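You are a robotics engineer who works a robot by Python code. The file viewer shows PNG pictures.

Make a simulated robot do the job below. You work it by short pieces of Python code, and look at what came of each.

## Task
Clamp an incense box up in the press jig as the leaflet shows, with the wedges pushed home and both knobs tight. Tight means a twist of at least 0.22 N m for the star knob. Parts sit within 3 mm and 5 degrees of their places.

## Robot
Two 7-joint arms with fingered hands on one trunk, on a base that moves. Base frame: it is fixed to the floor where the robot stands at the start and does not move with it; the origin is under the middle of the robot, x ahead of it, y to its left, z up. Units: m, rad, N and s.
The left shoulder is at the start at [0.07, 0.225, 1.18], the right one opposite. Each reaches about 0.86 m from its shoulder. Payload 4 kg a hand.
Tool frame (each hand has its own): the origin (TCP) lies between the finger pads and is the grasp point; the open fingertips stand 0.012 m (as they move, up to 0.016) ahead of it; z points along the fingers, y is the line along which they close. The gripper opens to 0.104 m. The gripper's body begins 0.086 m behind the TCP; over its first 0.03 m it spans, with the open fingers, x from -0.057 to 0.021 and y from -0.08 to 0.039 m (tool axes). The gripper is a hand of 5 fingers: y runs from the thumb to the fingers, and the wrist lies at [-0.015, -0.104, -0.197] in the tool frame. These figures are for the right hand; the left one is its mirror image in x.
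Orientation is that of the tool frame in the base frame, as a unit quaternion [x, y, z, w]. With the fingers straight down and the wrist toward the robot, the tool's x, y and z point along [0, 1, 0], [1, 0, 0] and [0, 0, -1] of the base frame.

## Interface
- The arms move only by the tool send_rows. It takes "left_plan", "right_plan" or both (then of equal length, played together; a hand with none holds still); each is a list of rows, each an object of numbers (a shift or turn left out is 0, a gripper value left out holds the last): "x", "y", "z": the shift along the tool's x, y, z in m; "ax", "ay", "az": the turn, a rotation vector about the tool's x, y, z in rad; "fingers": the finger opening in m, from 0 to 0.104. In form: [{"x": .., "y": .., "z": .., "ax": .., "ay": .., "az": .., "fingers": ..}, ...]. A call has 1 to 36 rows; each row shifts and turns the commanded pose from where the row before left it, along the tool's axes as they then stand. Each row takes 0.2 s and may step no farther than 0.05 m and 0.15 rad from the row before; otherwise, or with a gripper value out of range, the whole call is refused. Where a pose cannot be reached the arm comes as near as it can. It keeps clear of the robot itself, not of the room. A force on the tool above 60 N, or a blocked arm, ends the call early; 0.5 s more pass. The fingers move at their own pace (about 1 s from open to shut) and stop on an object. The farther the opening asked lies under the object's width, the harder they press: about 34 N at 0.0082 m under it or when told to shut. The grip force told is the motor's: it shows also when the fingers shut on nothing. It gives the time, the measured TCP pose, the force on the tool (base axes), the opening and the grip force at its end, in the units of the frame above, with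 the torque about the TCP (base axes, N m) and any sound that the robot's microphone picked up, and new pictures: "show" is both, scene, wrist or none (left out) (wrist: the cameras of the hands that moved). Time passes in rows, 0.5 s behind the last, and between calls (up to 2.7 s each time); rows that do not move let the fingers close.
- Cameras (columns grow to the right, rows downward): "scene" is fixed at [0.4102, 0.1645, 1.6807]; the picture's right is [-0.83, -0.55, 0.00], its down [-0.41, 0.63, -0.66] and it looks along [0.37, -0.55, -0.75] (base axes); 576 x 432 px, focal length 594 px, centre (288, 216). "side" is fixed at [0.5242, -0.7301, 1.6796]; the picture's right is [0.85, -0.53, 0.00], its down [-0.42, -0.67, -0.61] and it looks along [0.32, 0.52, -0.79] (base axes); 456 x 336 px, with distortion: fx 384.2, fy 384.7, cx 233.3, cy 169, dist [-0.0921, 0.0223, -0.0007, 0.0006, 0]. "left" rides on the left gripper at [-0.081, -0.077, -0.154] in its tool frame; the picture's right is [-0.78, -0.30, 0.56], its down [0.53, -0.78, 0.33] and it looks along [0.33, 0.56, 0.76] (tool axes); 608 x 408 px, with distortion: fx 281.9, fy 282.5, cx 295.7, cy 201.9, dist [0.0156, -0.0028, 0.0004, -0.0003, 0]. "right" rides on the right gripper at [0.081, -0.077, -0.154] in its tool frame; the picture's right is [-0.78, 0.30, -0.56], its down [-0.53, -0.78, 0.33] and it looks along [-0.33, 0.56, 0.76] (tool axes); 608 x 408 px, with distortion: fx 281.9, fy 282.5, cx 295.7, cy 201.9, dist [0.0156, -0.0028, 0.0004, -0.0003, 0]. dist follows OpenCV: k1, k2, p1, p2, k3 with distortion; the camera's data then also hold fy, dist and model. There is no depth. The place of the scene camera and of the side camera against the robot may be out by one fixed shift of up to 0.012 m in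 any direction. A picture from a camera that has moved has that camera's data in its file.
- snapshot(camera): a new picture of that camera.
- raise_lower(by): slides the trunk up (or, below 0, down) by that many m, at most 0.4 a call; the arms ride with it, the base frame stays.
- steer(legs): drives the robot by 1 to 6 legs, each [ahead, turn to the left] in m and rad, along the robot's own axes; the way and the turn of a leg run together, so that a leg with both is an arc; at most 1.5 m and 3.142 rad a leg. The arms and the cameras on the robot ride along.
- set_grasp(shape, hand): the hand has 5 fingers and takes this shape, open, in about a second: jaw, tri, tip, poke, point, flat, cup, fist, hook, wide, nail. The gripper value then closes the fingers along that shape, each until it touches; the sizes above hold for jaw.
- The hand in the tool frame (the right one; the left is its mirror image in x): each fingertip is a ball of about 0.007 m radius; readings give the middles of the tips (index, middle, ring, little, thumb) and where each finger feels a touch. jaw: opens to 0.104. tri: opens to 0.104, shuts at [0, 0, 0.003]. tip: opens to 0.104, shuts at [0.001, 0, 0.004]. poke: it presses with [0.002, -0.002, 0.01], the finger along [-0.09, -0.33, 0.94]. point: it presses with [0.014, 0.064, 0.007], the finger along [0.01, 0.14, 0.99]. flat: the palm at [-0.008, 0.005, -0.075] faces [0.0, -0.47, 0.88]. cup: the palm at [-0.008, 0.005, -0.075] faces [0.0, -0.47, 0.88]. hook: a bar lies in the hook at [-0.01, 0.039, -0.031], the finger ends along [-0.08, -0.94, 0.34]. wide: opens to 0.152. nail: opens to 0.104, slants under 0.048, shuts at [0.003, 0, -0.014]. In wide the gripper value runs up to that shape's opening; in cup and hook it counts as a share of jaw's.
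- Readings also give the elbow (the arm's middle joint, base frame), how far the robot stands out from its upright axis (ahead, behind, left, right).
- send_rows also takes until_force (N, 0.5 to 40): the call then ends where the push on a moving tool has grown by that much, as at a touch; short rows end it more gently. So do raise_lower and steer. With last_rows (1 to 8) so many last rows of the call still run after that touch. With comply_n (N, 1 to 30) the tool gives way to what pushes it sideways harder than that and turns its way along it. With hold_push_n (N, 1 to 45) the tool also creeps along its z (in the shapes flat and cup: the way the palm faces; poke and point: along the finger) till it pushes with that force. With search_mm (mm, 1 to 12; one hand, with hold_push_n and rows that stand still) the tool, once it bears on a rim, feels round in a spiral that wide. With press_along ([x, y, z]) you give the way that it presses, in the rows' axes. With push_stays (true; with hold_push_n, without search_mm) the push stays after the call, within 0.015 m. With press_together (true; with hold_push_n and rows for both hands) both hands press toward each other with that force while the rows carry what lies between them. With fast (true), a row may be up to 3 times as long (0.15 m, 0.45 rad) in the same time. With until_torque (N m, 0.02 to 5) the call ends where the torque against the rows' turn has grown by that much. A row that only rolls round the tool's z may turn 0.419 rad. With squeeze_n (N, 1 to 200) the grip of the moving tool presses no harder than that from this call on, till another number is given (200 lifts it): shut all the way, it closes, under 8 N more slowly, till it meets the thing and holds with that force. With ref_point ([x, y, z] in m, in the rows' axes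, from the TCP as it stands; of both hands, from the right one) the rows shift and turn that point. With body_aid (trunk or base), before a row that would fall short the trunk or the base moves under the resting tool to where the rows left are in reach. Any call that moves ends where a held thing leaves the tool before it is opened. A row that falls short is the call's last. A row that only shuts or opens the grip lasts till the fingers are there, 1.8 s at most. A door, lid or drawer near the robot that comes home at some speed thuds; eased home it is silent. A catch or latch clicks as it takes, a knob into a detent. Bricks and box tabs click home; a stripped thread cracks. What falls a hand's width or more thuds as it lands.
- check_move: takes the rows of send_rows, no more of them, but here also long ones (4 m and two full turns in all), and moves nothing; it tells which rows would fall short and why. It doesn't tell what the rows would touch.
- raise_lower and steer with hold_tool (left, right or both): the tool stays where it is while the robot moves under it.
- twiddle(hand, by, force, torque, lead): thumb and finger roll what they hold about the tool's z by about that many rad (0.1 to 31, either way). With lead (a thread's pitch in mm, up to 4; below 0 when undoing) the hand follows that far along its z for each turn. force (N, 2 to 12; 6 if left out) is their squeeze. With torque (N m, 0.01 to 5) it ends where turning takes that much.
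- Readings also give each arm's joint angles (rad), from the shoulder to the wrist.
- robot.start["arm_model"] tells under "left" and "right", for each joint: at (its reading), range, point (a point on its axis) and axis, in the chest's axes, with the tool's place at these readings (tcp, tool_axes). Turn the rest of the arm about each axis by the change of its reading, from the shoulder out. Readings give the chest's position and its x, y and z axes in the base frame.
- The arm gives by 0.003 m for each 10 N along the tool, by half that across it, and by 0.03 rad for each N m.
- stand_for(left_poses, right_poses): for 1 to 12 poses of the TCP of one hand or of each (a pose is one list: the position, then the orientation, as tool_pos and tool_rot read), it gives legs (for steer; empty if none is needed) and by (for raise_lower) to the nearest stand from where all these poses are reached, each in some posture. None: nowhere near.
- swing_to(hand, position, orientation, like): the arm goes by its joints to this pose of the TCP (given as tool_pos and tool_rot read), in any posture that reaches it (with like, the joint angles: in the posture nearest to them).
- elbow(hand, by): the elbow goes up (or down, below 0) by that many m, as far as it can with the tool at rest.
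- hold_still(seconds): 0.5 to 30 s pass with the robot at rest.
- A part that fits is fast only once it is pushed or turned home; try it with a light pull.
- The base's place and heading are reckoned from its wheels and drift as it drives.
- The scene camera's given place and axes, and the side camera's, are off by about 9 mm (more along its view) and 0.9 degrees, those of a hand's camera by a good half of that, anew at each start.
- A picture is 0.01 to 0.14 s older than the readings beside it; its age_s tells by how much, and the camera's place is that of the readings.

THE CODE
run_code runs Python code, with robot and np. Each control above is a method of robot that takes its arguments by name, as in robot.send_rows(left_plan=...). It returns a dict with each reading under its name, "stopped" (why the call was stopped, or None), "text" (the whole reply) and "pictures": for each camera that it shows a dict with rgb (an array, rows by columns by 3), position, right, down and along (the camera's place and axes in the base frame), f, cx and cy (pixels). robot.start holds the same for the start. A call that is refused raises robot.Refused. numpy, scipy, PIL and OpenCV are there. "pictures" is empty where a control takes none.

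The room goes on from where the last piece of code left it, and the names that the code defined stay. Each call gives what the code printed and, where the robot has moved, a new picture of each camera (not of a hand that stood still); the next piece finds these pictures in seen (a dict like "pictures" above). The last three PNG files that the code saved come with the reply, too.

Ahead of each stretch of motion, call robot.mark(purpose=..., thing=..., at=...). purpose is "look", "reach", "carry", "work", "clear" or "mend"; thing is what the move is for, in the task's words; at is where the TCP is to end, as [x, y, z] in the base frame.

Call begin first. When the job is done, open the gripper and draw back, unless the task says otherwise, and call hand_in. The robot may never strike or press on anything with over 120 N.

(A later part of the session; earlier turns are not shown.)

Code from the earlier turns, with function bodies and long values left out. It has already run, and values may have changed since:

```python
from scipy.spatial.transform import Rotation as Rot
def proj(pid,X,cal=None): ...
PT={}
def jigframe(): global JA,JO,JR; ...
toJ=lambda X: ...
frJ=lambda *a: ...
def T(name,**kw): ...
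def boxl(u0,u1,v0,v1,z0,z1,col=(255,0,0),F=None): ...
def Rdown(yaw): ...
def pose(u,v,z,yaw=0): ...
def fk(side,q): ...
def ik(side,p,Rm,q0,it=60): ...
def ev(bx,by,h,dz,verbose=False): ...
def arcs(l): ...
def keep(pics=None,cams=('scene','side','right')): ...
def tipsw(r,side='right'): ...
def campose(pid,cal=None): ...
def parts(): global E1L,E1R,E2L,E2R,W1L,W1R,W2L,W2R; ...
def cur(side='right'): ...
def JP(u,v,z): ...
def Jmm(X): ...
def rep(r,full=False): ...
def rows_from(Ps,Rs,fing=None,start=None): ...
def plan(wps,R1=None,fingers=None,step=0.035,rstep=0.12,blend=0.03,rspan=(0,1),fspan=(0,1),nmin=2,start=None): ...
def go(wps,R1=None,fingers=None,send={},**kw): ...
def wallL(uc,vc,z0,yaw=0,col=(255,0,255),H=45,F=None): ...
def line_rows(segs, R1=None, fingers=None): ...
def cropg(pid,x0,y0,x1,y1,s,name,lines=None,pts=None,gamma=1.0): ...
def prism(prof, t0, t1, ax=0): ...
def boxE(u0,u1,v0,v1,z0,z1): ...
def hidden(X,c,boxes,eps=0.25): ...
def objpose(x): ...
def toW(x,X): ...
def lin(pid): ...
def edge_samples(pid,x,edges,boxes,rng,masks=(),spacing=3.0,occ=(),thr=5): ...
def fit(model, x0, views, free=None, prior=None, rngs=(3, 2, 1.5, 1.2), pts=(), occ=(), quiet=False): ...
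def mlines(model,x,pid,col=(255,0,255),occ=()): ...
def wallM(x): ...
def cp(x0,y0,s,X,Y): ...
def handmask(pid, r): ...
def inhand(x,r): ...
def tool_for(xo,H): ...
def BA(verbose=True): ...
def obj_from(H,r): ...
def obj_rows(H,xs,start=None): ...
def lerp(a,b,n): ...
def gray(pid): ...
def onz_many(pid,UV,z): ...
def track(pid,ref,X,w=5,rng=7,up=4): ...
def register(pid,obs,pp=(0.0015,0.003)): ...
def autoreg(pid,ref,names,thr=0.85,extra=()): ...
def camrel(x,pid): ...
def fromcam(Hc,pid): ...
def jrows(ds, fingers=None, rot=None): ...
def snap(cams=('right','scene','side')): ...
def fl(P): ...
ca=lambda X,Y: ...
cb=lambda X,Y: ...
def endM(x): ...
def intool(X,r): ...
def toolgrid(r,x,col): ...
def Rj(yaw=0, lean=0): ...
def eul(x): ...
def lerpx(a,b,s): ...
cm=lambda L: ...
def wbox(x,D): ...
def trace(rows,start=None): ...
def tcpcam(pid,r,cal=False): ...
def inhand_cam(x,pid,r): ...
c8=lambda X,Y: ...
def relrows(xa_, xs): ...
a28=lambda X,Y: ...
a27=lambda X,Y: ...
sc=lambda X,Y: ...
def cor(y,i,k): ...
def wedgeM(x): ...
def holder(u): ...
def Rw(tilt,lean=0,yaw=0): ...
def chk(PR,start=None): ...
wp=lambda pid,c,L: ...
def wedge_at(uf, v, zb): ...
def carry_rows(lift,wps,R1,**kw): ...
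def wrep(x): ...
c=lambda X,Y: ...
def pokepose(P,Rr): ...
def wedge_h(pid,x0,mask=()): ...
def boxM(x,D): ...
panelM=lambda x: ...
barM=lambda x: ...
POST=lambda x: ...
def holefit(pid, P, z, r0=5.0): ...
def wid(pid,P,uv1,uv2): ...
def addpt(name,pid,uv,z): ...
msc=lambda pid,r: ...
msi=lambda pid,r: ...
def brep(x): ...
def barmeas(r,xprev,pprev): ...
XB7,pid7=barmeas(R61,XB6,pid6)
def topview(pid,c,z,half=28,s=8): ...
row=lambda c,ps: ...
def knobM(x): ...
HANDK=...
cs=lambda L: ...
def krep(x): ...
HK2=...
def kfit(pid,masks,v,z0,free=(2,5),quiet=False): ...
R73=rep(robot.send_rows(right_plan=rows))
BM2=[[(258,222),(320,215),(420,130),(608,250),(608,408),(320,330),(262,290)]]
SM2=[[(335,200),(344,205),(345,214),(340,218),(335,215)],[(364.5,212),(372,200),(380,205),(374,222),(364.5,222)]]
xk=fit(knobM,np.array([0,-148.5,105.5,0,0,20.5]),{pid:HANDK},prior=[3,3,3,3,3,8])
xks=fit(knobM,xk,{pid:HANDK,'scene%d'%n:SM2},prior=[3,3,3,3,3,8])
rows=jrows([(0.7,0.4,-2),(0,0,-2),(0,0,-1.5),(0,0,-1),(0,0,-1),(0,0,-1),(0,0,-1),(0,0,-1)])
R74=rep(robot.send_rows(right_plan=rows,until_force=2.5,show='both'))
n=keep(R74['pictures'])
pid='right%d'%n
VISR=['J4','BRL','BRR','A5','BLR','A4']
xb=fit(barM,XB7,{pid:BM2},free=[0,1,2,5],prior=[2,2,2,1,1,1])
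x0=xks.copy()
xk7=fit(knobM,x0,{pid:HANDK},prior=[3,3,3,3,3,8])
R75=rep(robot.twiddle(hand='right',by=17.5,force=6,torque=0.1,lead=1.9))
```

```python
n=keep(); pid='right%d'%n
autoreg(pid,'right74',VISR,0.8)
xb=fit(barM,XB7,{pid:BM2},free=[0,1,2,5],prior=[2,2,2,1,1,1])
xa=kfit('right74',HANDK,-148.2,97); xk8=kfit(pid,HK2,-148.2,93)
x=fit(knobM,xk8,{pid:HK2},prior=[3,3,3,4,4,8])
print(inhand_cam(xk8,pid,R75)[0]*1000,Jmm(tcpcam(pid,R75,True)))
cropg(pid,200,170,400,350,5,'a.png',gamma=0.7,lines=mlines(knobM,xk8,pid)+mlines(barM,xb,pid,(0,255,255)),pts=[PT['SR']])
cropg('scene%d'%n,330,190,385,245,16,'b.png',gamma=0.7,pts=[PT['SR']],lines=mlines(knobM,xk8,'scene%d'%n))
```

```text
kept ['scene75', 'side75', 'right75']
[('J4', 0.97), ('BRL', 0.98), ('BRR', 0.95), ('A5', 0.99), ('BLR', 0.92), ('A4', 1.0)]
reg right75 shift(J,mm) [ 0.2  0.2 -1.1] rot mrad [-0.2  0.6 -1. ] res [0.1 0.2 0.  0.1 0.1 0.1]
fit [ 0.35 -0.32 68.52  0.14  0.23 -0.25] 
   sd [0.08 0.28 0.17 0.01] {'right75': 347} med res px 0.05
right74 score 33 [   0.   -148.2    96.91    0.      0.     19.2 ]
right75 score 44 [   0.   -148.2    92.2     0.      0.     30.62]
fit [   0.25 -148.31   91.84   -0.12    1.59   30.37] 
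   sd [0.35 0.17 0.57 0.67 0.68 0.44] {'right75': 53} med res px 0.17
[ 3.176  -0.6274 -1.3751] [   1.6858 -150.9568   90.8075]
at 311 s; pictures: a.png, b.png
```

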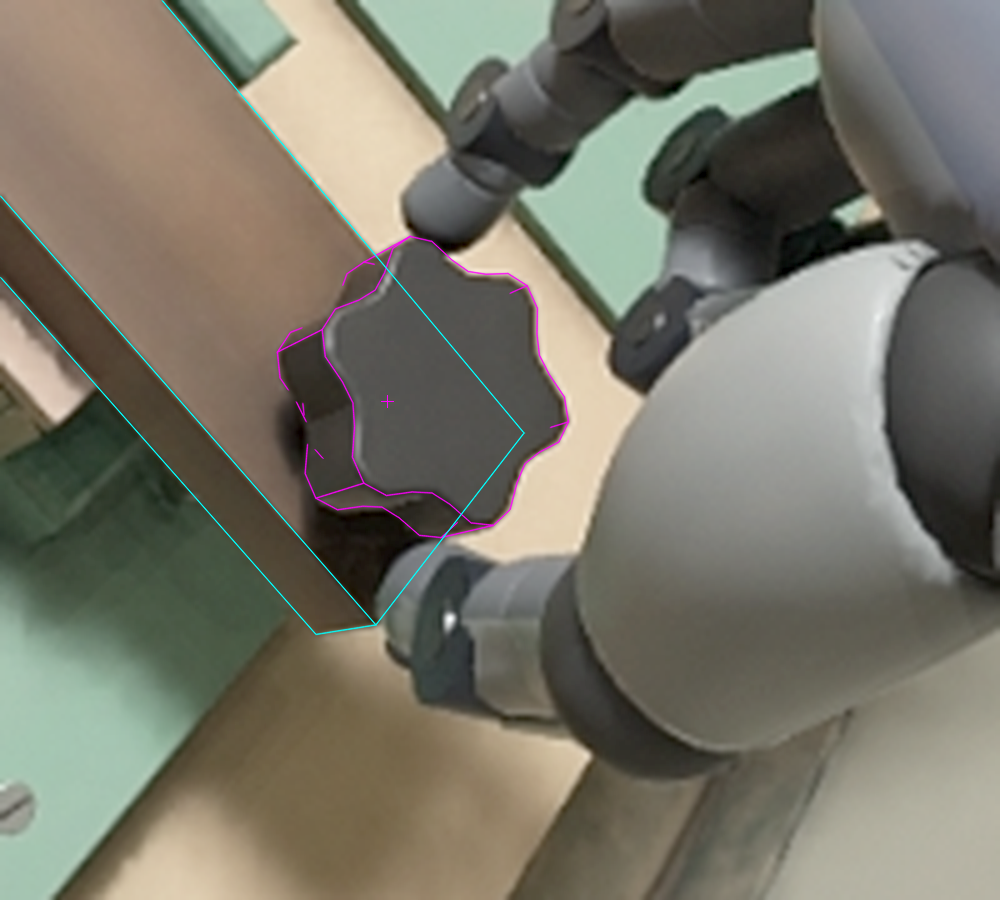

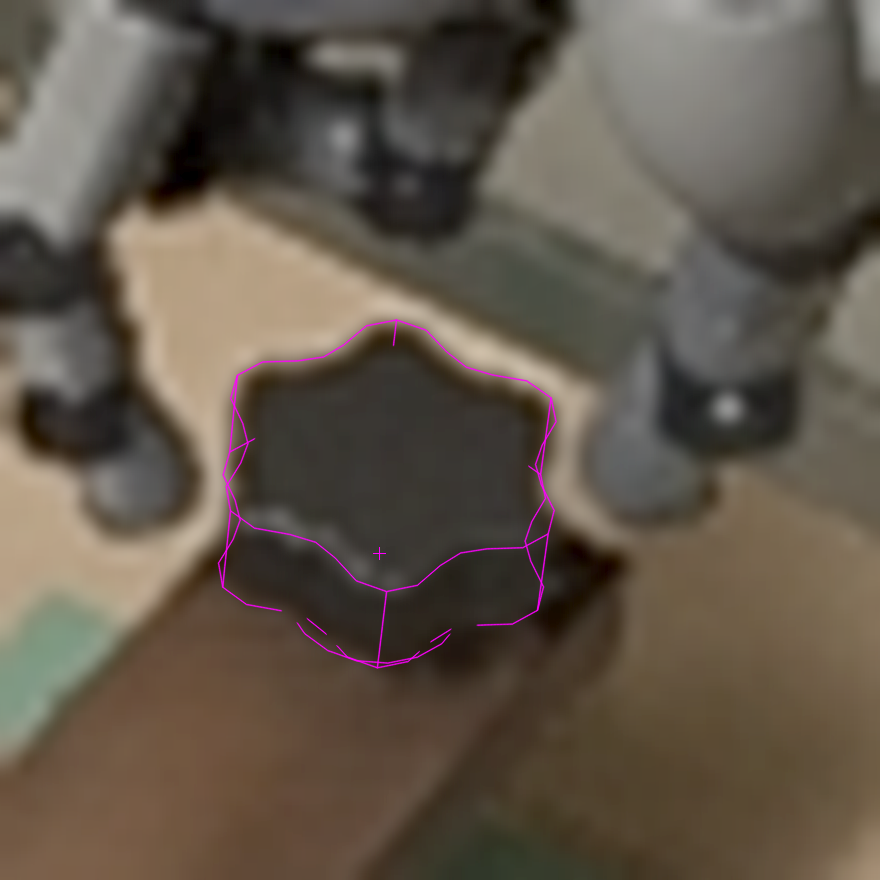

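```python
R76=rep(robot.twiddle(hand='right',by=6.0,force=10,torque=0.32,lead=1.7))
```

```text
t 330.6 stopped: the wrist has no room to roll | TCP(J) [   1.5 -150.8   89.7] rot(J)deg [ 0.33 -0.16 20.16] F(J) [-0.6 -0.6  0.3] T [-0.041  0.018 -0.06 ] open 0.0327 gripF 9.3
    right_mean force: [0.15, -0.12, 0.13]
    right_fingertips: [[-0.0004, 0.0224, 0.0041], [-0.0077, -0.0035, -0.0583], [-0.0243, -0.0048, -0.0649], [-0.0367, -0.0055, -0.0702], [0.0001, -0.0253, 0.0025]]
    right_touch: [[0.002, 0.0185, 0.0036], -, -, -, [-0.0004, -0.0203, 0.0032]]
    right_joint angles: [1.211, 1.934, -2.105, 1.979, 0.935, -0.086, 0.396]
    right_elbow: [0.4214, -0.5742, 1.3208]
    trunk travel left (down, up): [-0.79, 0.15]
    fingers rolled: 2.793
    strokes: 5
    stopped: the wrist has no room to roll
at 331 s; pictures: scene, right, side
```

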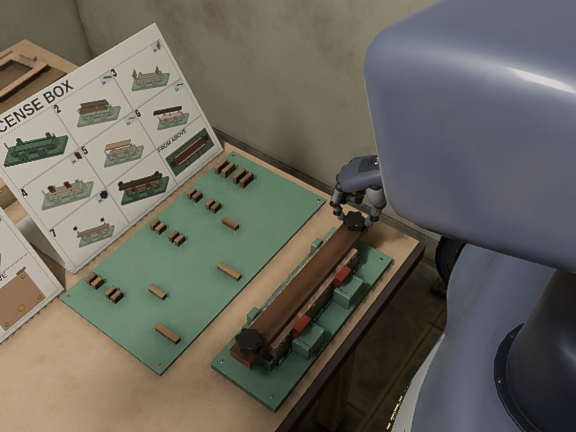

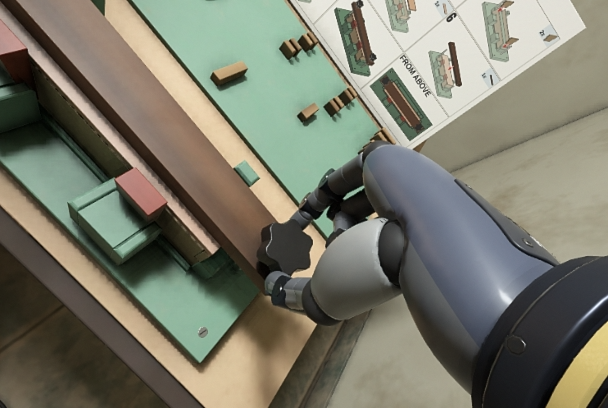

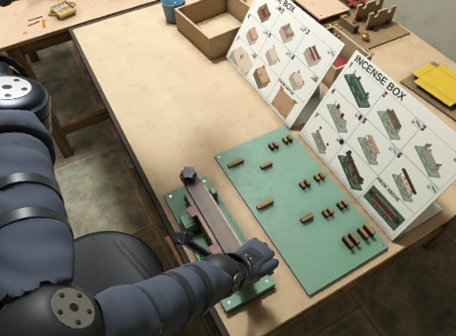

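```python
n=keep(); pid='right%d'%n
autoreg(pid,'right75',VISR,0.8)
xb=fit(barM,XB7,{pid:BM2},free=[0,1,2,3,5],prior=[2,2,2,1,1,1])
xk9=kfit(pid,HANDK,-148.2,92)
print(inhand_cam(xk9,pid,R76)[0]*1000,Jmm(tcpcam(pid,R76,True)))
cropg(pid,200,170,400,350,5,'a.png',gamma=0.7,lines=mlines(knobM,xk9,pid)+mlines(barM,xb,pid,(0,255,255)))
print(robot.check_move(right_plan=[dict(az=0.05)]*20)['text'])
AM=robot.start['arm_model']['right']
def fk(q):
    P=np.array(AM['point'],float); A=np.array(AM['axis'],float); t=np.array(AM['tcp'],float); Rt=np.array(AM['tool_axes'],float).T
    for i in range(7):
        Q=Rot.from_rotvec(A[i]*(q[i]-AM['at'][i])); o=P[i].copy()
        P[i+1:]=Q.apply(P[i+1:]-o)+o if i<6 else P[i+1:]
        if i<6: A[i+1:]=Q.apply(A[i+1:])
        t=Q.apply(t-o)+o; Rt=Q.as_matrix()@Rt
    return t,Rt,P,A
q=np.array(R76['right_joint angles']); t0,Rt0,P,A=fk(q)
for k in range(20):
    t,Rt,P,A=fk(q); Jm=np.r_[np.cross(A,t-P).T,A.T]
    q=q+np.linalg.pinv(Jm)@np.r_[t0-t,Rt[:,2]*0.05]
    if k%4==3: print(k,np.round(q,2),np.round(np.linalg.svd(Jm)[1][-1],3),np.round(P[3],3))
```

```text
kept ['scene76', 'side76', 'right76']
[('J4', 0.95), ('BRL', 0.99), ('BRR', 0.97), ('A5', 1.0), ('BLR', 0.97), ('A4', 1.0)]
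reg right76 shift(J,mm) [ 0.5 -0.1 -0.7] rot mrad [ 0.7  0.3 -1.5] res [0.2 0.2 0.1 0.  0.1 0.1]
fit [ 0.84 -0.94 68.65  0.33  0.23  0.06] 
   sd [0.09 0.41 0.18 0.17 0.08] {'right76': 344} med res px 0.05
right76 score 36 [   0.   -148.2    92.08    0.      0.      1.07]
[ 3.0422 -0.9244 -2.1364] [   1.9197 -150.7243   89.9357]
every row is in reach
right fingertips at the last pose, as now bent (base frame): [[0.729, -0.487, 0.885], [0.705, -0.477, 0.947], [0.693, -0.489, 0.954], [0.684, -0.498, 0.959], [0.693, -0.456, 0.886]]
3 [ 1.63  2.08 -2.35  2.04  0.75 -0.33  0.58] 0.078 [-0.067 -0.525 -0.011]
7 [ 1.85  2.2  -2.45  2.1   0.6  -0.55  0.75] 0.107 [-0.098 -0.504 -0.055]
11 [ 2.    2.3  -2.51  2.15  0.46 -0.75  0.91] 0.127 [-0.113 -0.484 -0.093]
15 [ 2.12  2.36 -2.57  2.19  0.35 -0.95  1.06] 0.139 [-0.116 -0.468 -0.126]
19 [ 2.24  2.41 -2.63  2.21  0.26 -1.14  1.2 ] 0.147 [-0.11  -0.455 -0.155]
at 331 s; pictures: scene, side, a.png
```

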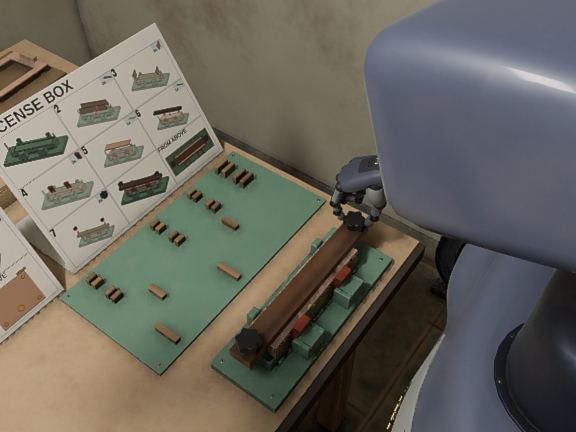

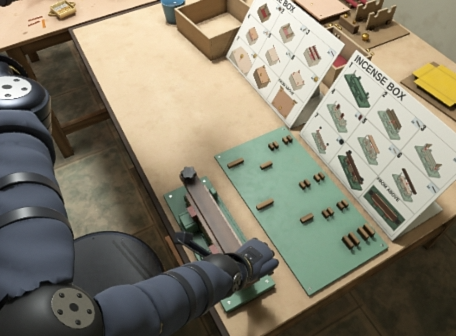

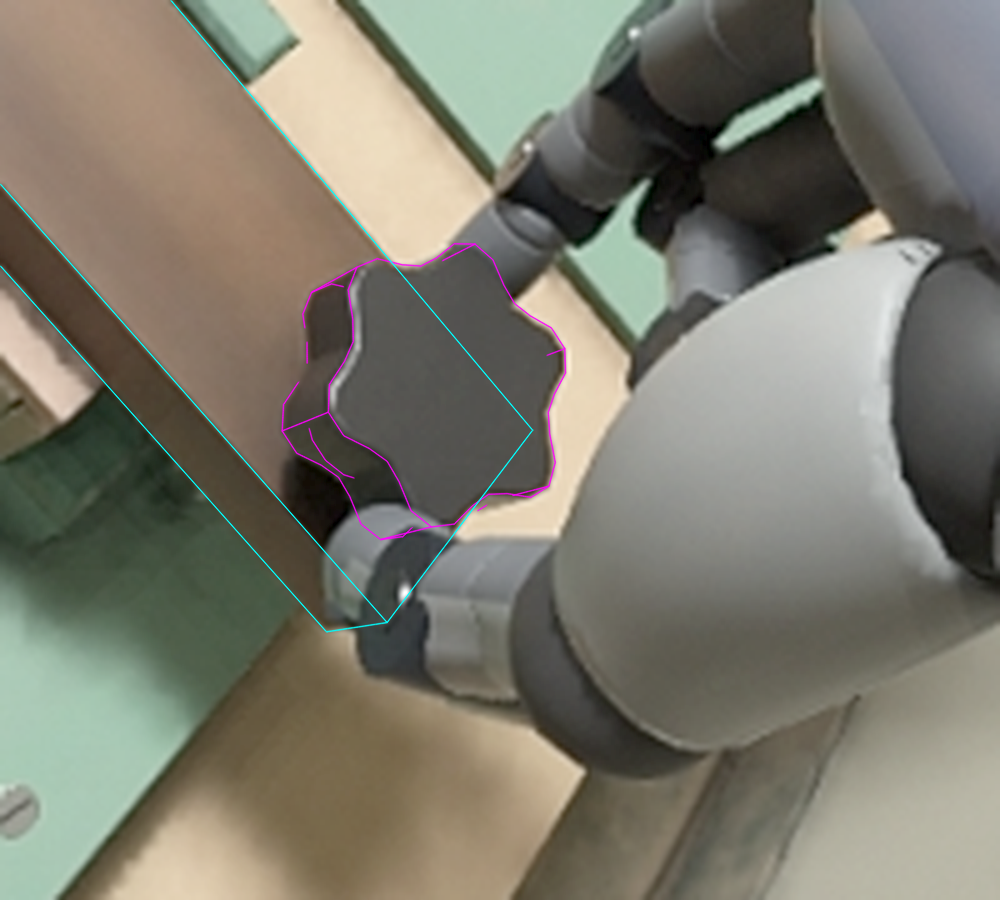

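```python
rows=[dict(az=0.05,x=0.0003,fingers=0.0) for i in range(4)]+[dict(az=0.04,fingers=0.0) for i in range(20)]
R77=rep(robot.send_rows(right_plan=rows,until_torque=0.3,squeeze_n=18,ref_point=[0.001,-0.0009,0]))
```

```text
t 333.9 stopped: stopped in row 9 (right hand): the torque grew by the amount asked; the commanded pose is now the measured one | TCP(J) [   1.2 -148.5   90.2] rot(J)deg [ 0.49 -0.15  1.21] F(J) [ 0.8 -0.8  0.9] T [-0.019 -0.031  0.29 ] open 0.029 gripF 17.9
    right_fingertips: [[-0.0002, 0.0216, 0.0042], [-0.0077, -0.0035, -0.0583], [-0.0243, -0.0048, -0.0649], [-0.0367, -0.0055, -0.0702], [-0.0014, -0.0241, 0.0032]]
    right_touch: [[0.0003, 0.0175, 0.0039], -, -, -, [-0.0009, -0.0194, 0.003]]
    right_joint angles: [1.77, 2.147, -2.423, 2.086, 0.621, -0.482, 0.721]
    right_elbow: [0.3523, -0.5618, 1.2446]
    right joints allow a turn about the tool's z of: [0.349, -0.349]
    trunk travel left (down, up): [-0.79, 0.15]
    stopped in row 9 (right hand): the torque grew by the amount asked; the commanded pose is now the measured one
at 334 s; pictures: scene, right, side
```

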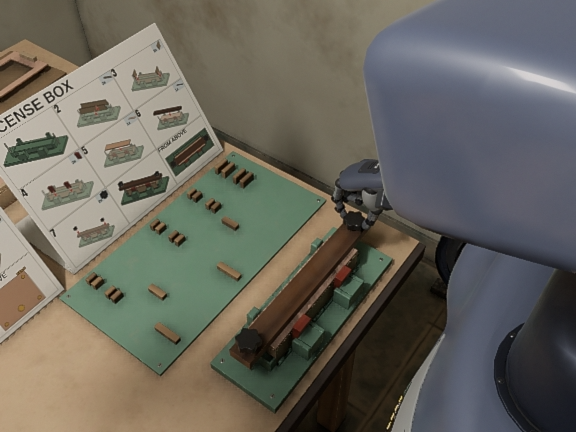

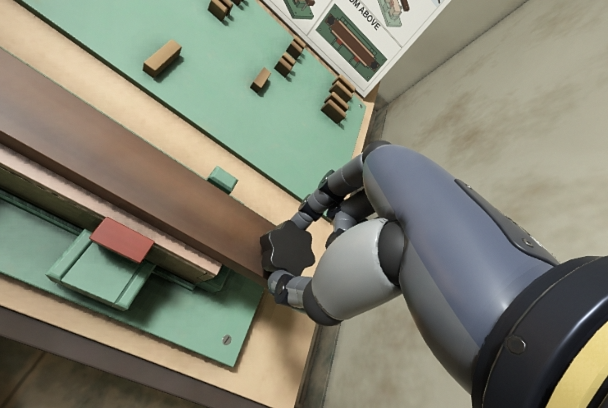

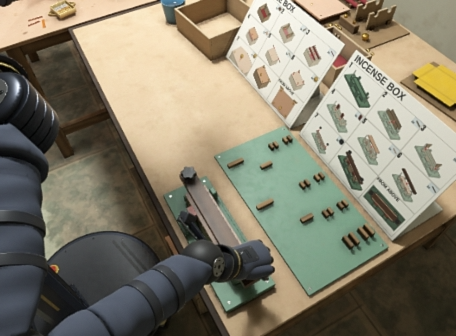

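```python
n=keep(); pid='right%d'%n
autoreg(pid,'right76',VISR,0.7)
xb=fit(barM,XB7,{pid:BM2},free=[0,1,2,3,5],prior=[2,2,2,1,1,1])
xk10=kfit(pid,HANDK,-148.2,92)
print(inhand_cam(xk10,pid,R77)[0]*1000,Jmm(tcpcam(pid,R77,True)))
cropg(pid,0,140,340,400,3.5,'a.png',gamma=0.7,lines=mlines(knobM,xk10,pid)+mlines(barM,xb,pid,(0,255,255)))
for p_ in ['scene71','scene75','scene76','scene%d'%n]: kfit(p_,[],148,93.5)
r=rep(robot.hold_still(seconds=0.5))
```

```text
kept ['scene77', 'side77', 'right77']
[('J4', 0.94), ('BRL', 0.76), ('BRR', 0.74), ('A5', 0.93), ('A4', 0.95)]
reg right77 shift(J,mm) [-0.3 -0.7  0.9] rot mrad [ 0.5 -1.6  2.5] res [0.2 1.9 1.9 0.7 9.4]
fit [-4.91 -0.15 82.28  0.73  0.23 -0.02] 
   sd [0.12 2.   0.24 0.24 0.12] {'right77': 200} med res px 0.14
right77 score 35 [   0.   -148.2    93.76    0.      0.     60.1 ]
[ 1.7308 -1.7307 -1.5942] [   1.7709 -149.8802   92.1525]
scene71 score 41 [  0.   148.    93.73   0.     0.    60.04]
scene75 score 42 [  0.   148.    93.71   0.     0.    60.29]
scene76 score 41 [  0.   148.    93.63   0.     0.     0.52]
scene77 score 41 [  0.   148.    93.64   0.     0.    60.34]
t 334.4 stopped: None | TCP(J) [   1.1 -148.4   90.2] rot(J)deg [ 0.49 -0.15  1.21] F(J) [-0.3  0.4  1.3] T [0.01 0.01 0.31] open 0.029 gripF 18.0
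    right_mean force: [0.72, -0.32, 0.8]
    right_fingertips: [[-0.0002, 0.0216, 0.0042], [-0.0077, -0.0035, -0.0583], [-0.0243, -0.0048, -0.0649], [-0.0367, -0.0055, -0.0702], [-0.0014, -0.0241, 0.0032]]
    right_touch: [[0.0007, 0.0172, 0.0035], -, -, -, [-0.0002, -0.0191, 0.0031]]
    right_joint angles: [1.77, 2.147, -2.423, 2.086, 0.621, -0.48, 0.721]
    right_elbow: [0.3523, -0.5618, 1.2446]
    trunk travel left (down, up): [-0.79, 0.15]
at 334 s; pictures: scene, side, a.png
```

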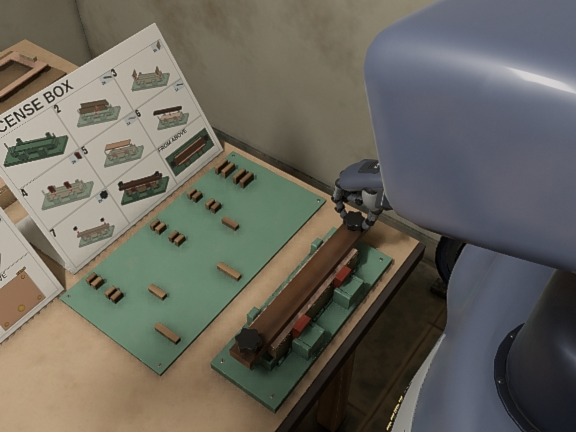

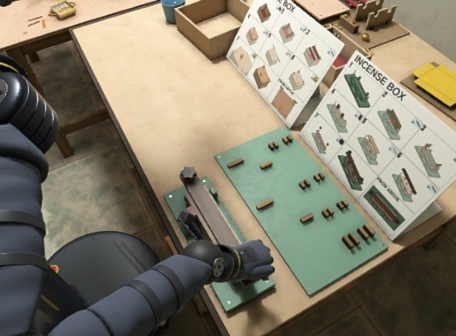

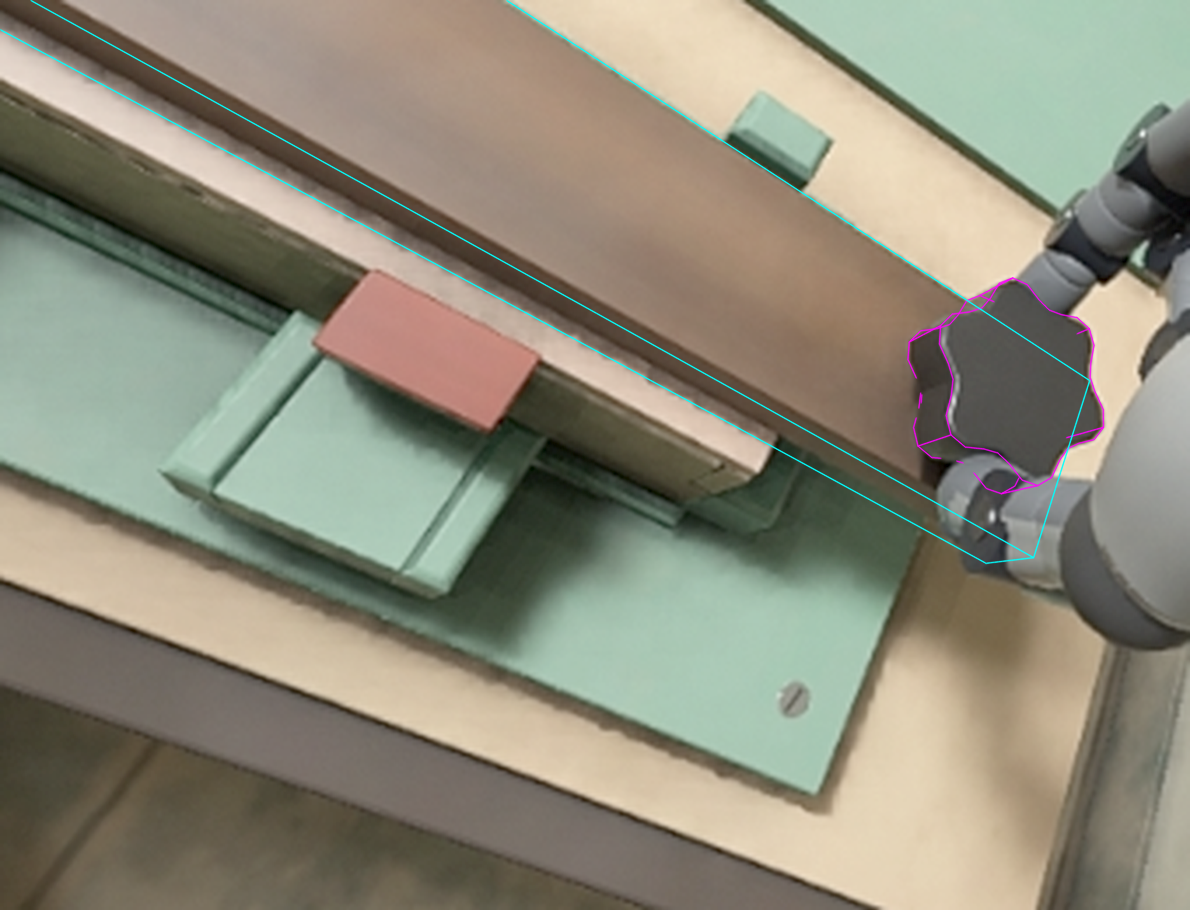

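```python
P1_=JP(1.0,146.7,91.3)
rows=[dict(fingers=0.048)]+carry_rows([4,12],[JP(1,-135,124),JP(1,135,126),JP(1,146.7,112),P1_],Rj(2,0),step=0.035,blend=0.02)
print(len(rows),[tuple(int(v) for v in np.round(Jmm(a))) for a,b in trace(rows,cur())])
t=robot.check_move(right_plan=rows)['text']; print(t)
if t.startswith('every row is in reach'):
    robot.mark(purpose='reach',thing='first knob',at=[float(v) for v in P1_])
    R78=rep(robot.send_rows(right_plan=rows))
```

```text
16 [(1, -148, 90), (1, -148, 94), (1, -148, 106), (1, -137, 117), (1, -119, 124), (1, -91, 124), (1, -58, 125), (1, -25, 125), (1, 8, 125), (1, 42, 125), (1, 75, 126), (1, 108, 126), (1, 135, 123), (1, 146, 107), (1, 147, 95), (1, 147, 91)]
every row is in reach
right fingertips at the last pose, as now bent (base frame): [[0.746, -0.177, 0.886], [0.722, -0.185, 0.948], [0.72, -0.202, 0.955], [0.719, -0.214, 0.96], [0.701, -0.178, 0.887]]
t 338.8 stopped: None | TCP(J) [  2.5 147.2  91.9] rot(J)deg [-0.08 -0.08  1.69] F(J) [-0.7  0.3  0.2] T [-0.012  0.05  -0.02 ] open 0.0483 gripF 0.2
    right_fingertips: [[0.0, 0.0312, 0.0041], [-0.0081, -0.0029, -0.0468], [-0.0251, -0.0067, -0.0542], [-0.0361, -0.0082, -0.0617], [-0.0004, -0.0317, 0.0028]]
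    right_joint angles: [1.203, 0.991, -2.119, 2.367, 0.136, -1.421, 2.018]
    right_elbow: [0.6783, -0.4679, 1.217]
    right joints allow a turn about the tool's z of: [1.222, -1.222]
    trunk travel left (down, up): [-0.79, 0.15]
at 339 s; pictures: scene, right, side
```

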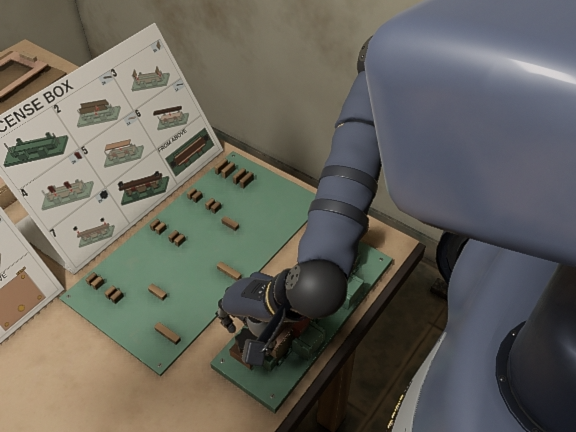

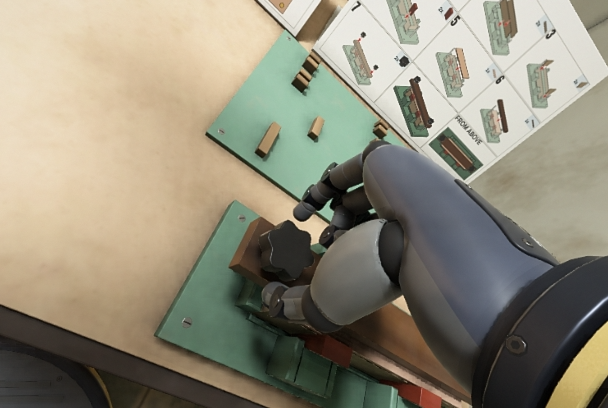

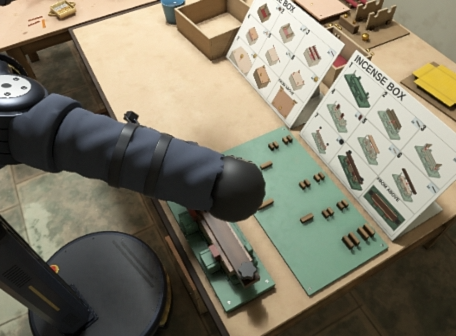

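```python
n=keep(); pid='right%d'%n
autoreg(pid,'right69',['J1','J2','T1','T2','A3'],0.7)
HK3=[[(258,286),(272,280),(300,282),(312,276),(325,250),(360,220),(400,300),(320,335),(262,315)],[(290,215),(300,190),(340,150),(380,140),(370,220),(325,228),(305,224),(293,222)]]
xk11=kfit(pid,HK3,148,93.5)
print(inhand_cam(xk11,pid,R78)[0]*1000,Jmm(tcpcam(pid,R78,True)))
cropg(pid,200,170,400,350,5,'a.png',gamma=0.7,lines=mlines(knobM,xk11,pid)+mlines(barM,XB7,pid,(0,255,255)))
```

```text
kept ['scene78', 'side78', 'right78']
[('J1', 0.89), ('J2', 0.85), ('T1', 0.95), ('T2', 0.85), ('A3', 0.96)]
reg right78 shift(J,mm) [-0.1 -0.8  1.2] rot mrad [ 2.2  0.7 -1.3] res [0.2 0.2 0.4 0.4 0.2]
right78 score 40 [  0.   148.    93.73   0.     0.     1.19]
[ 1.5113 -1.872  -1.6604] [  1.9182 146.5424  92.0776]
at 339 s; pictures: a.png
```

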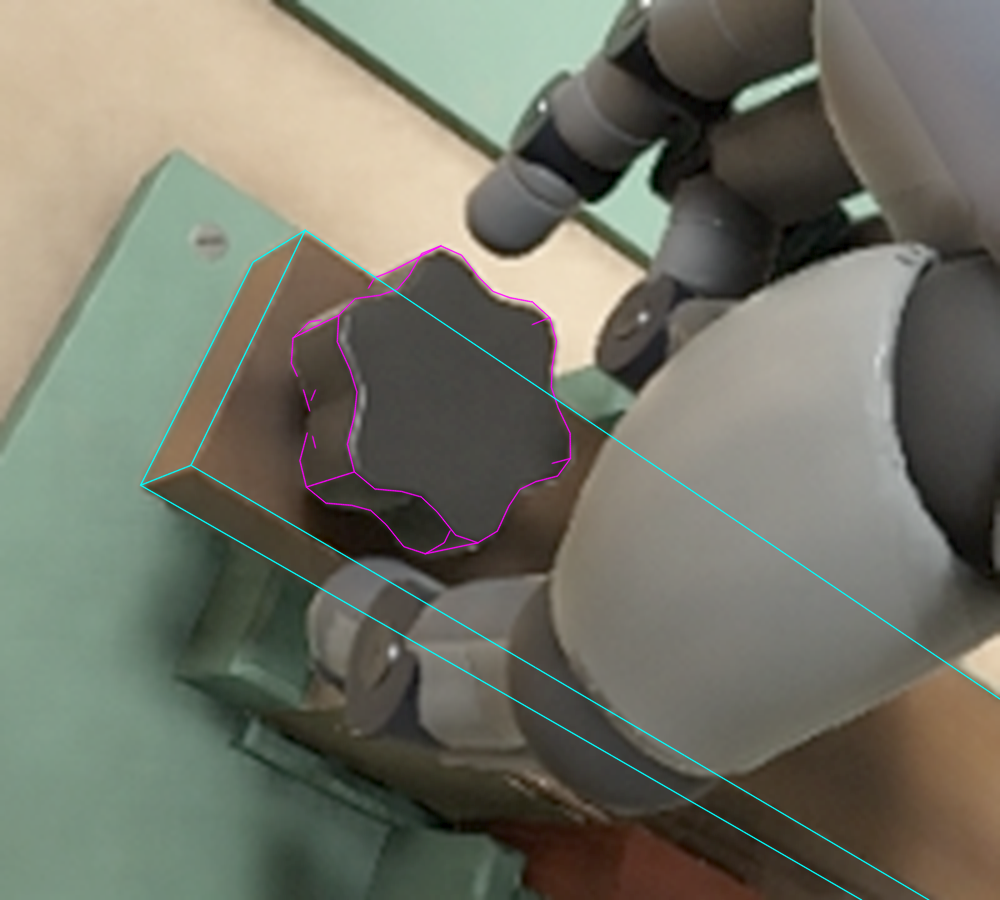

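```python
robot.mark(purpose='work',thing='first knob',at=[float(v) for v in JP(1.2,146.7,91.4)])
r=rep(robot.send_rows(right_plan=[dict(y=-0.0008,z=0.0006,fingers=0.036),dict(fingers=0.0)],squeeze_n=18))
if 0.025<r['right_opening']<0.036:
    R79=rep(robot.send_rows(right_plan=[dict(az=0.025,fingers=0.0) for i in range(28)],until_torque=0.3,ref_point=[0.0003,-0.001,0]))
```

```text
t 340.4 stopped: None | TCP(J) [  1.4 145.6  90.2] rot(J)deg [-0.08 -0.08  1.77] F(J) [-0.8  0.1  0.2] T [ 0.01  0.01 -0.03] open 0.0303 gripF 18.2
    right_fingertips: [[0.001, 0.021, 0.0043], [-0.0073, -0.0035, -0.0529], [-0.0249, -0.0075, -0.0611], [-0.0353, -0.0075, -0.0673], [-0.0005, -0.0234, 0.0042]]
    right_touch: [[0.0009, 0.0167, 0.0035], -, -, -, [-0.0005, -0.0185, 0.0029]]
    right_joint angles: [1.201, 0.993, -2.119, 2.368, 0.133, -1.419, 2.018]
    right_elbow: [0.6793, -0.4656, 1.2177]
    right joints allow a turn about the tool's z of: [1.222, -1.222]
    trunk travel left (down, up): [-0.79, 0.15]
t 346.2 stopped: None | TCP(J) [  0.9 145.5  90.6] rot(J)deg [  0.08   0.25 -37.92] F(J) [-3.   0.4  0.4] T [-0.031  0.029  0.05 ] open 0.0295 gripF 17.8
    right_fingertips: [[-0.0005, 0.0203, 0.0032], [-0.0084, -0.0023, -0.0576], [-0.0256, -0.0051, -0.0655], [-0.0369, -0.0049, -0.0708], [-0.0005, -0.0234, 0.0042]]
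    right_touch: [[0.0003, 0.0159, 0.0033], -, -, -, [0.0001, -0.0195, 0.0041]]
    right_joint angles: [1.059, 0.794, -1.859, 2.267, 0.503, -1.874, 2.529]
    right_elbow: [0.7009, -0.4119, 1.1679]
    right joints allow a turn about the tool's z of: [0.524, -1.92]
    trunk travel left (down, up): [-0.79, 0.15]
at 346 s; pictures: scene, right, side
```

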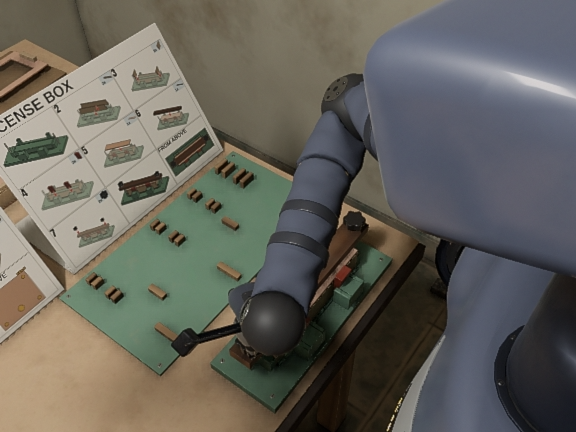

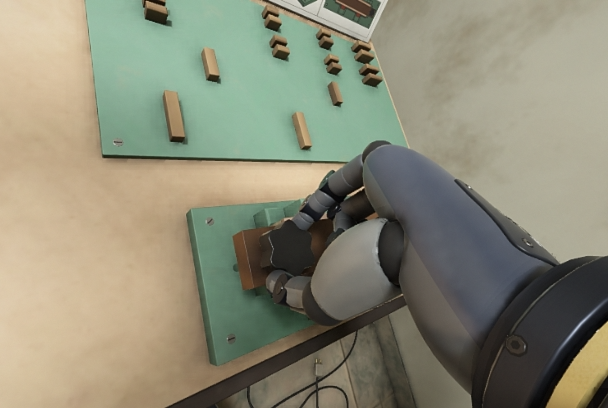

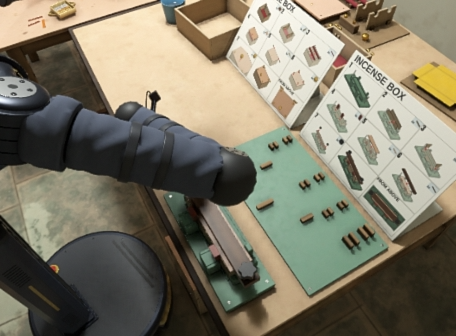

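```python
rows=[dict(az=0.035,fingers=0.0) for i in range(13)]
t=robot.check_move(right_plan=rows)['text']; print(t)
if t.startswith('every row is in reach'):
    R80=rep(robot.send_rows(right_plan=rows,until_torque=0.27,ref_point=[0.0003,-0.0015,0]))
```

```text
every row is in reach
right fingertips at the last pose, as now bent (base frame): [[0.731, -0.196, 0.886], [0.715, -0.179, 0.947], [0.699, -0.183, 0.954], [0.688, -0.188, 0.96], [0.714, -0.156, 0.886]]
t 349.1 stopped: None | TCP(J) [ -0.1 146.4  90.3] rot(J)deg [  0.25   0.09 -64.39] F(J) [-1.4  0.3 -0.8] T [-0.019 -0.021  0.09 ] open 0.0295 gripF 18.2
    right_fingertips: [[-0.0005, 0.0203, 0.0032], [-0.0084, -0.0023, -0.0576], [-0.0256, -0.0051, -0.0655], [-0.0369, -0.0049, -0.0708], [-0.0015, -0.024, 0.0031]]
    right_touch: [[-0.0007, 0.0166, 0.0033], -, -, -, [-0.0011, -0.0186, 0.003]]
    right_joint angles: [1.025, 0.702, -1.731, 2.14, 0.789, -2.016, 2.904]
    right_elbow: [0.7088, -0.3884, 1.1545]
    right joints allow a turn about the tool's z of: [0.0, -2.269]
    trunk travel left (down, up): [-0.79, 0.15]
at 349 s; pictures: scene, right, side
```

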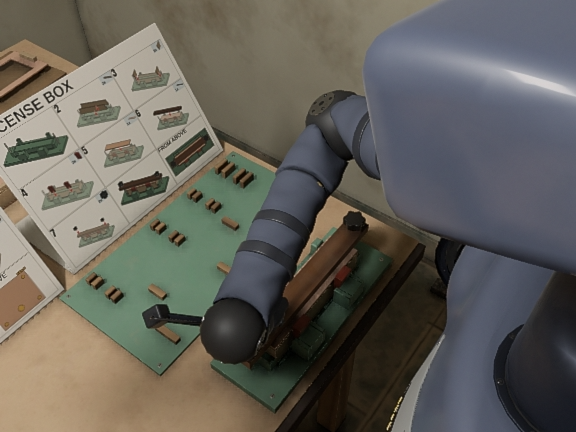

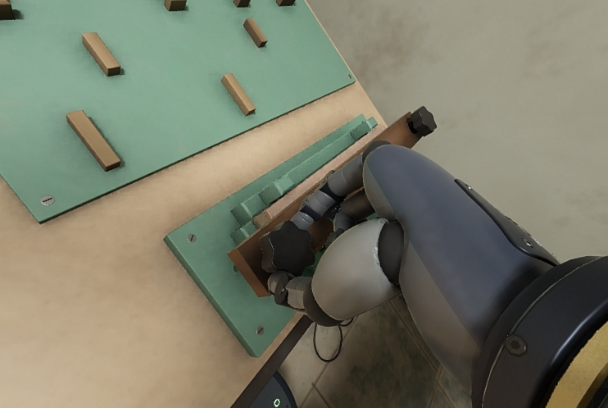

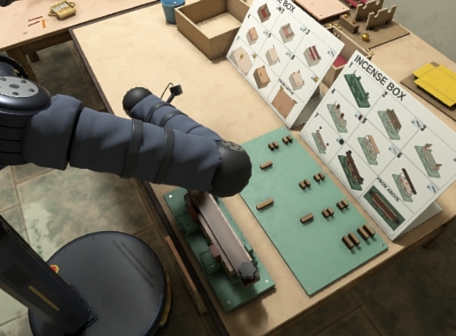

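```python
az=np.array([0.12,0.28,0.38,0.38,0.38,0.33,0.17,0.054])
rows=[dict(fingers=0.05)]+[dict(az=-float(a)) for a in az]
t=robot.check_move(right_plan=rows)['text']; print(t,az.sum())
if t.startswith('every row is in reach'):
    R81=rep(robot.send_rows(right_plan=rows,show='wrist')); n=keep(R81['pictures']); pid='right%d'%n
    xk12=fit(knobM,np.array([0,148,93.5,0,0,55]),{pid:HK3},free=[0,1,2,5],rngs=(4,3,2,1.5,1.2))
    print(inhand_cam(xk12,pid,R81)[0]*1000,Jmm(tcpcam(pid,R81,True)))
    cropg(pid,200,170,400,350,5,'a.png',gamma=0.7,lines=mlines(knobM,xk12,pid)+mlines(barM,XB7,pid,(0,255,255)))
```

```text
every row is in reach
right fingertips at the last pose, as now bent (base frame): [[0.735, -0.162, 0.886], [0.728, -0.184, 0.947], [0.74, -0.197, 0.954], [0.75, -0.204, 0.96], [0.709, -0.198, 0.886]] 2.0940000000000003
t 352.1 stopped: None | TCP(J) [  1.2 145.7  90.4] rot(J)deg [ 0.09 -0.08 55.45] F(J) [ 0.4 -0.3  0.8] T [0.04  0.012 0.01 ] open 0.0505 gripF 0.0
    right_fingertips: [[0.0001, 0.0318, 0.004], [-0.0087, -0.0043, -0.0472], [-0.026, -0.0076, -0.0552], [-0.0367, -0.0078, -0.0618], [-0.0009, -0.0328, 0.0026]]
    right_joint angles: [1.396, 1.267, -2.224, 2.269, 0.297, -0.522, 0.984]
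    right_elbow: [0.6232, -0.5234, 1.259]
    right joints allow a turn about the tool's z of: [2.094, -0.349]
    trunk travel left (down, up): [-0.79, 0.15]
kept ['right79']
fit [  1.16 147.88  91.7    0.     0.    56.84] 
   sd [0.5  0.16 0.68 0.5 ] {'right79': 49} med res px 0.21
[ 1.3869  2.2141 -0.7701] [  1.0427 145.2705  90.9202]
at 352 s; pictures: scene, right, side, a.png
```

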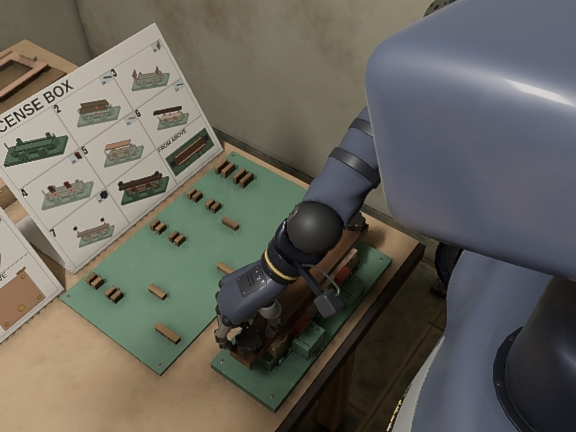

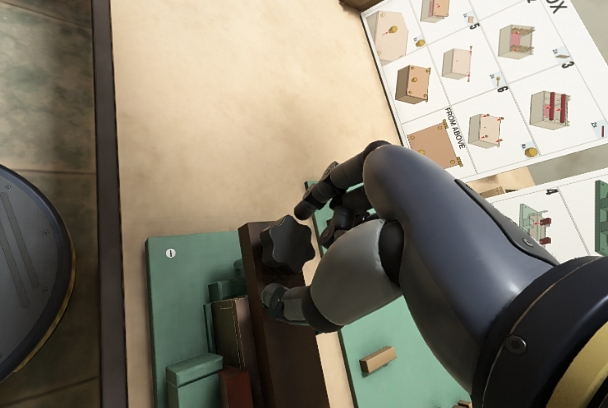

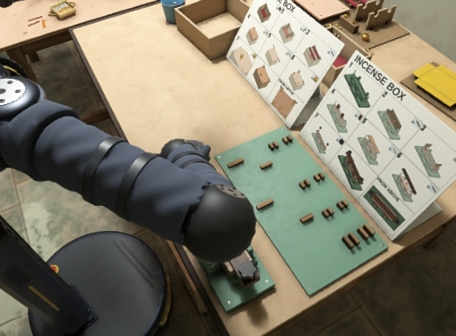

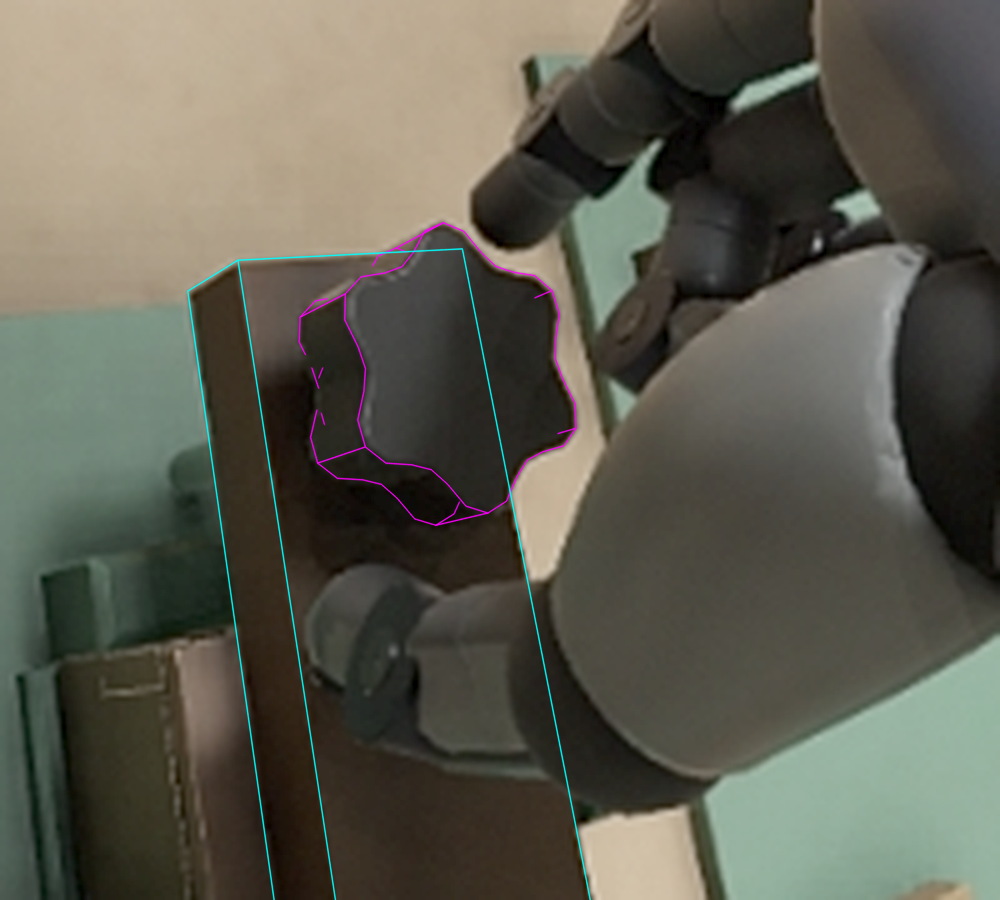

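```python
r=rep(robot.send_rows(right_plan=[dict(x=0.0003,y=0.0027,z=0.0003,fingers=0.038),dict(fingers=0.0)],squeeze_n=18))
if 0.025<r['right_opening']<0.036:
    tc=np.array([t for t in r['right_touch'] if t is not None and not isinstance(t,str)],float).mean(0); print(tc)
    R82=rep(robot.send_rows(right_plan=[dict(az=0.04,fingers=0.0) for i in range(36)],until_torque=0.32,ref_point=[float(np.clip(tc[0],-.002,.002)),float(np.clip(tc[1],-.002,.002)),0]))
```

```text
t 353.8 stopped: None | TCP(J) [  1.4 147.6  89. ] rot(J)deg [ 0.    0.   55.35] F(J) [-0.8 -0.6  0.3] T [-0.06   0.008  0.02 ] open 0.0305 gripF 17.8
    right_fingertips: [[-0.0007, 0.0217, 0.0023], [-0.0075, -0.0026, -0.0525], [-0.025, -0.007, -0.0597], [-0.0364, -0.0077, -0.0657], [0.0009, -0.0236, 0.0029]]
    right_touch: [[-0.0015, 0.0177, 0.0028], -, -, -, [-0.0002, -0.0178, 0.0031]]
    right_joint angles: [1.391, 1.26, -2.218, 2.267, 0.295, -0.527, 0.993]
    right_elbow: [0.6244, -0.5214, 1.2591]
    right joints allow a turn about the tool's z of: [2.094, -0.349]
    trunk travel left (down, up): [-0.79, 0.15]
[-0.0009 -0.      0.0029]
t 361.4 stopped: None | TCP(J) [  1.9 147.5  90. ] rot(J)deg [ -0.25   0.4  -26.74] F(J) [-5.  -4.1  0.8] T [-0.031  0.019  0.09 ] open 0.029 gripF 17.9
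    right_fingertips: [[-0.0004, 0.0208, 0.0044], [-0.0085, -0.002, -0.0585], [-0.0253, -0.0042, -0.0658], [-0.0366, -0.0061, -0.0698], [-0.0004, -0.0244, 0.0024]]
    right_touch: [[-0.0008, 0.0167, 0.0032], -, -, -, [-0.0001, -0.0191, 0.0029]]
    right_joint angles: [0.935, 0.864, -1.756, 2.304, 0.326, -1.817, 2.271]
    right_elbow: [0.6787, -0.4388, 1.1533]
    right joints allow a turn about the tool's z of: [0.698, -1.745]
    trunk travel left (down, up): [-0.79, 0.15]
at 361 s; pictures: scene, right, side
```

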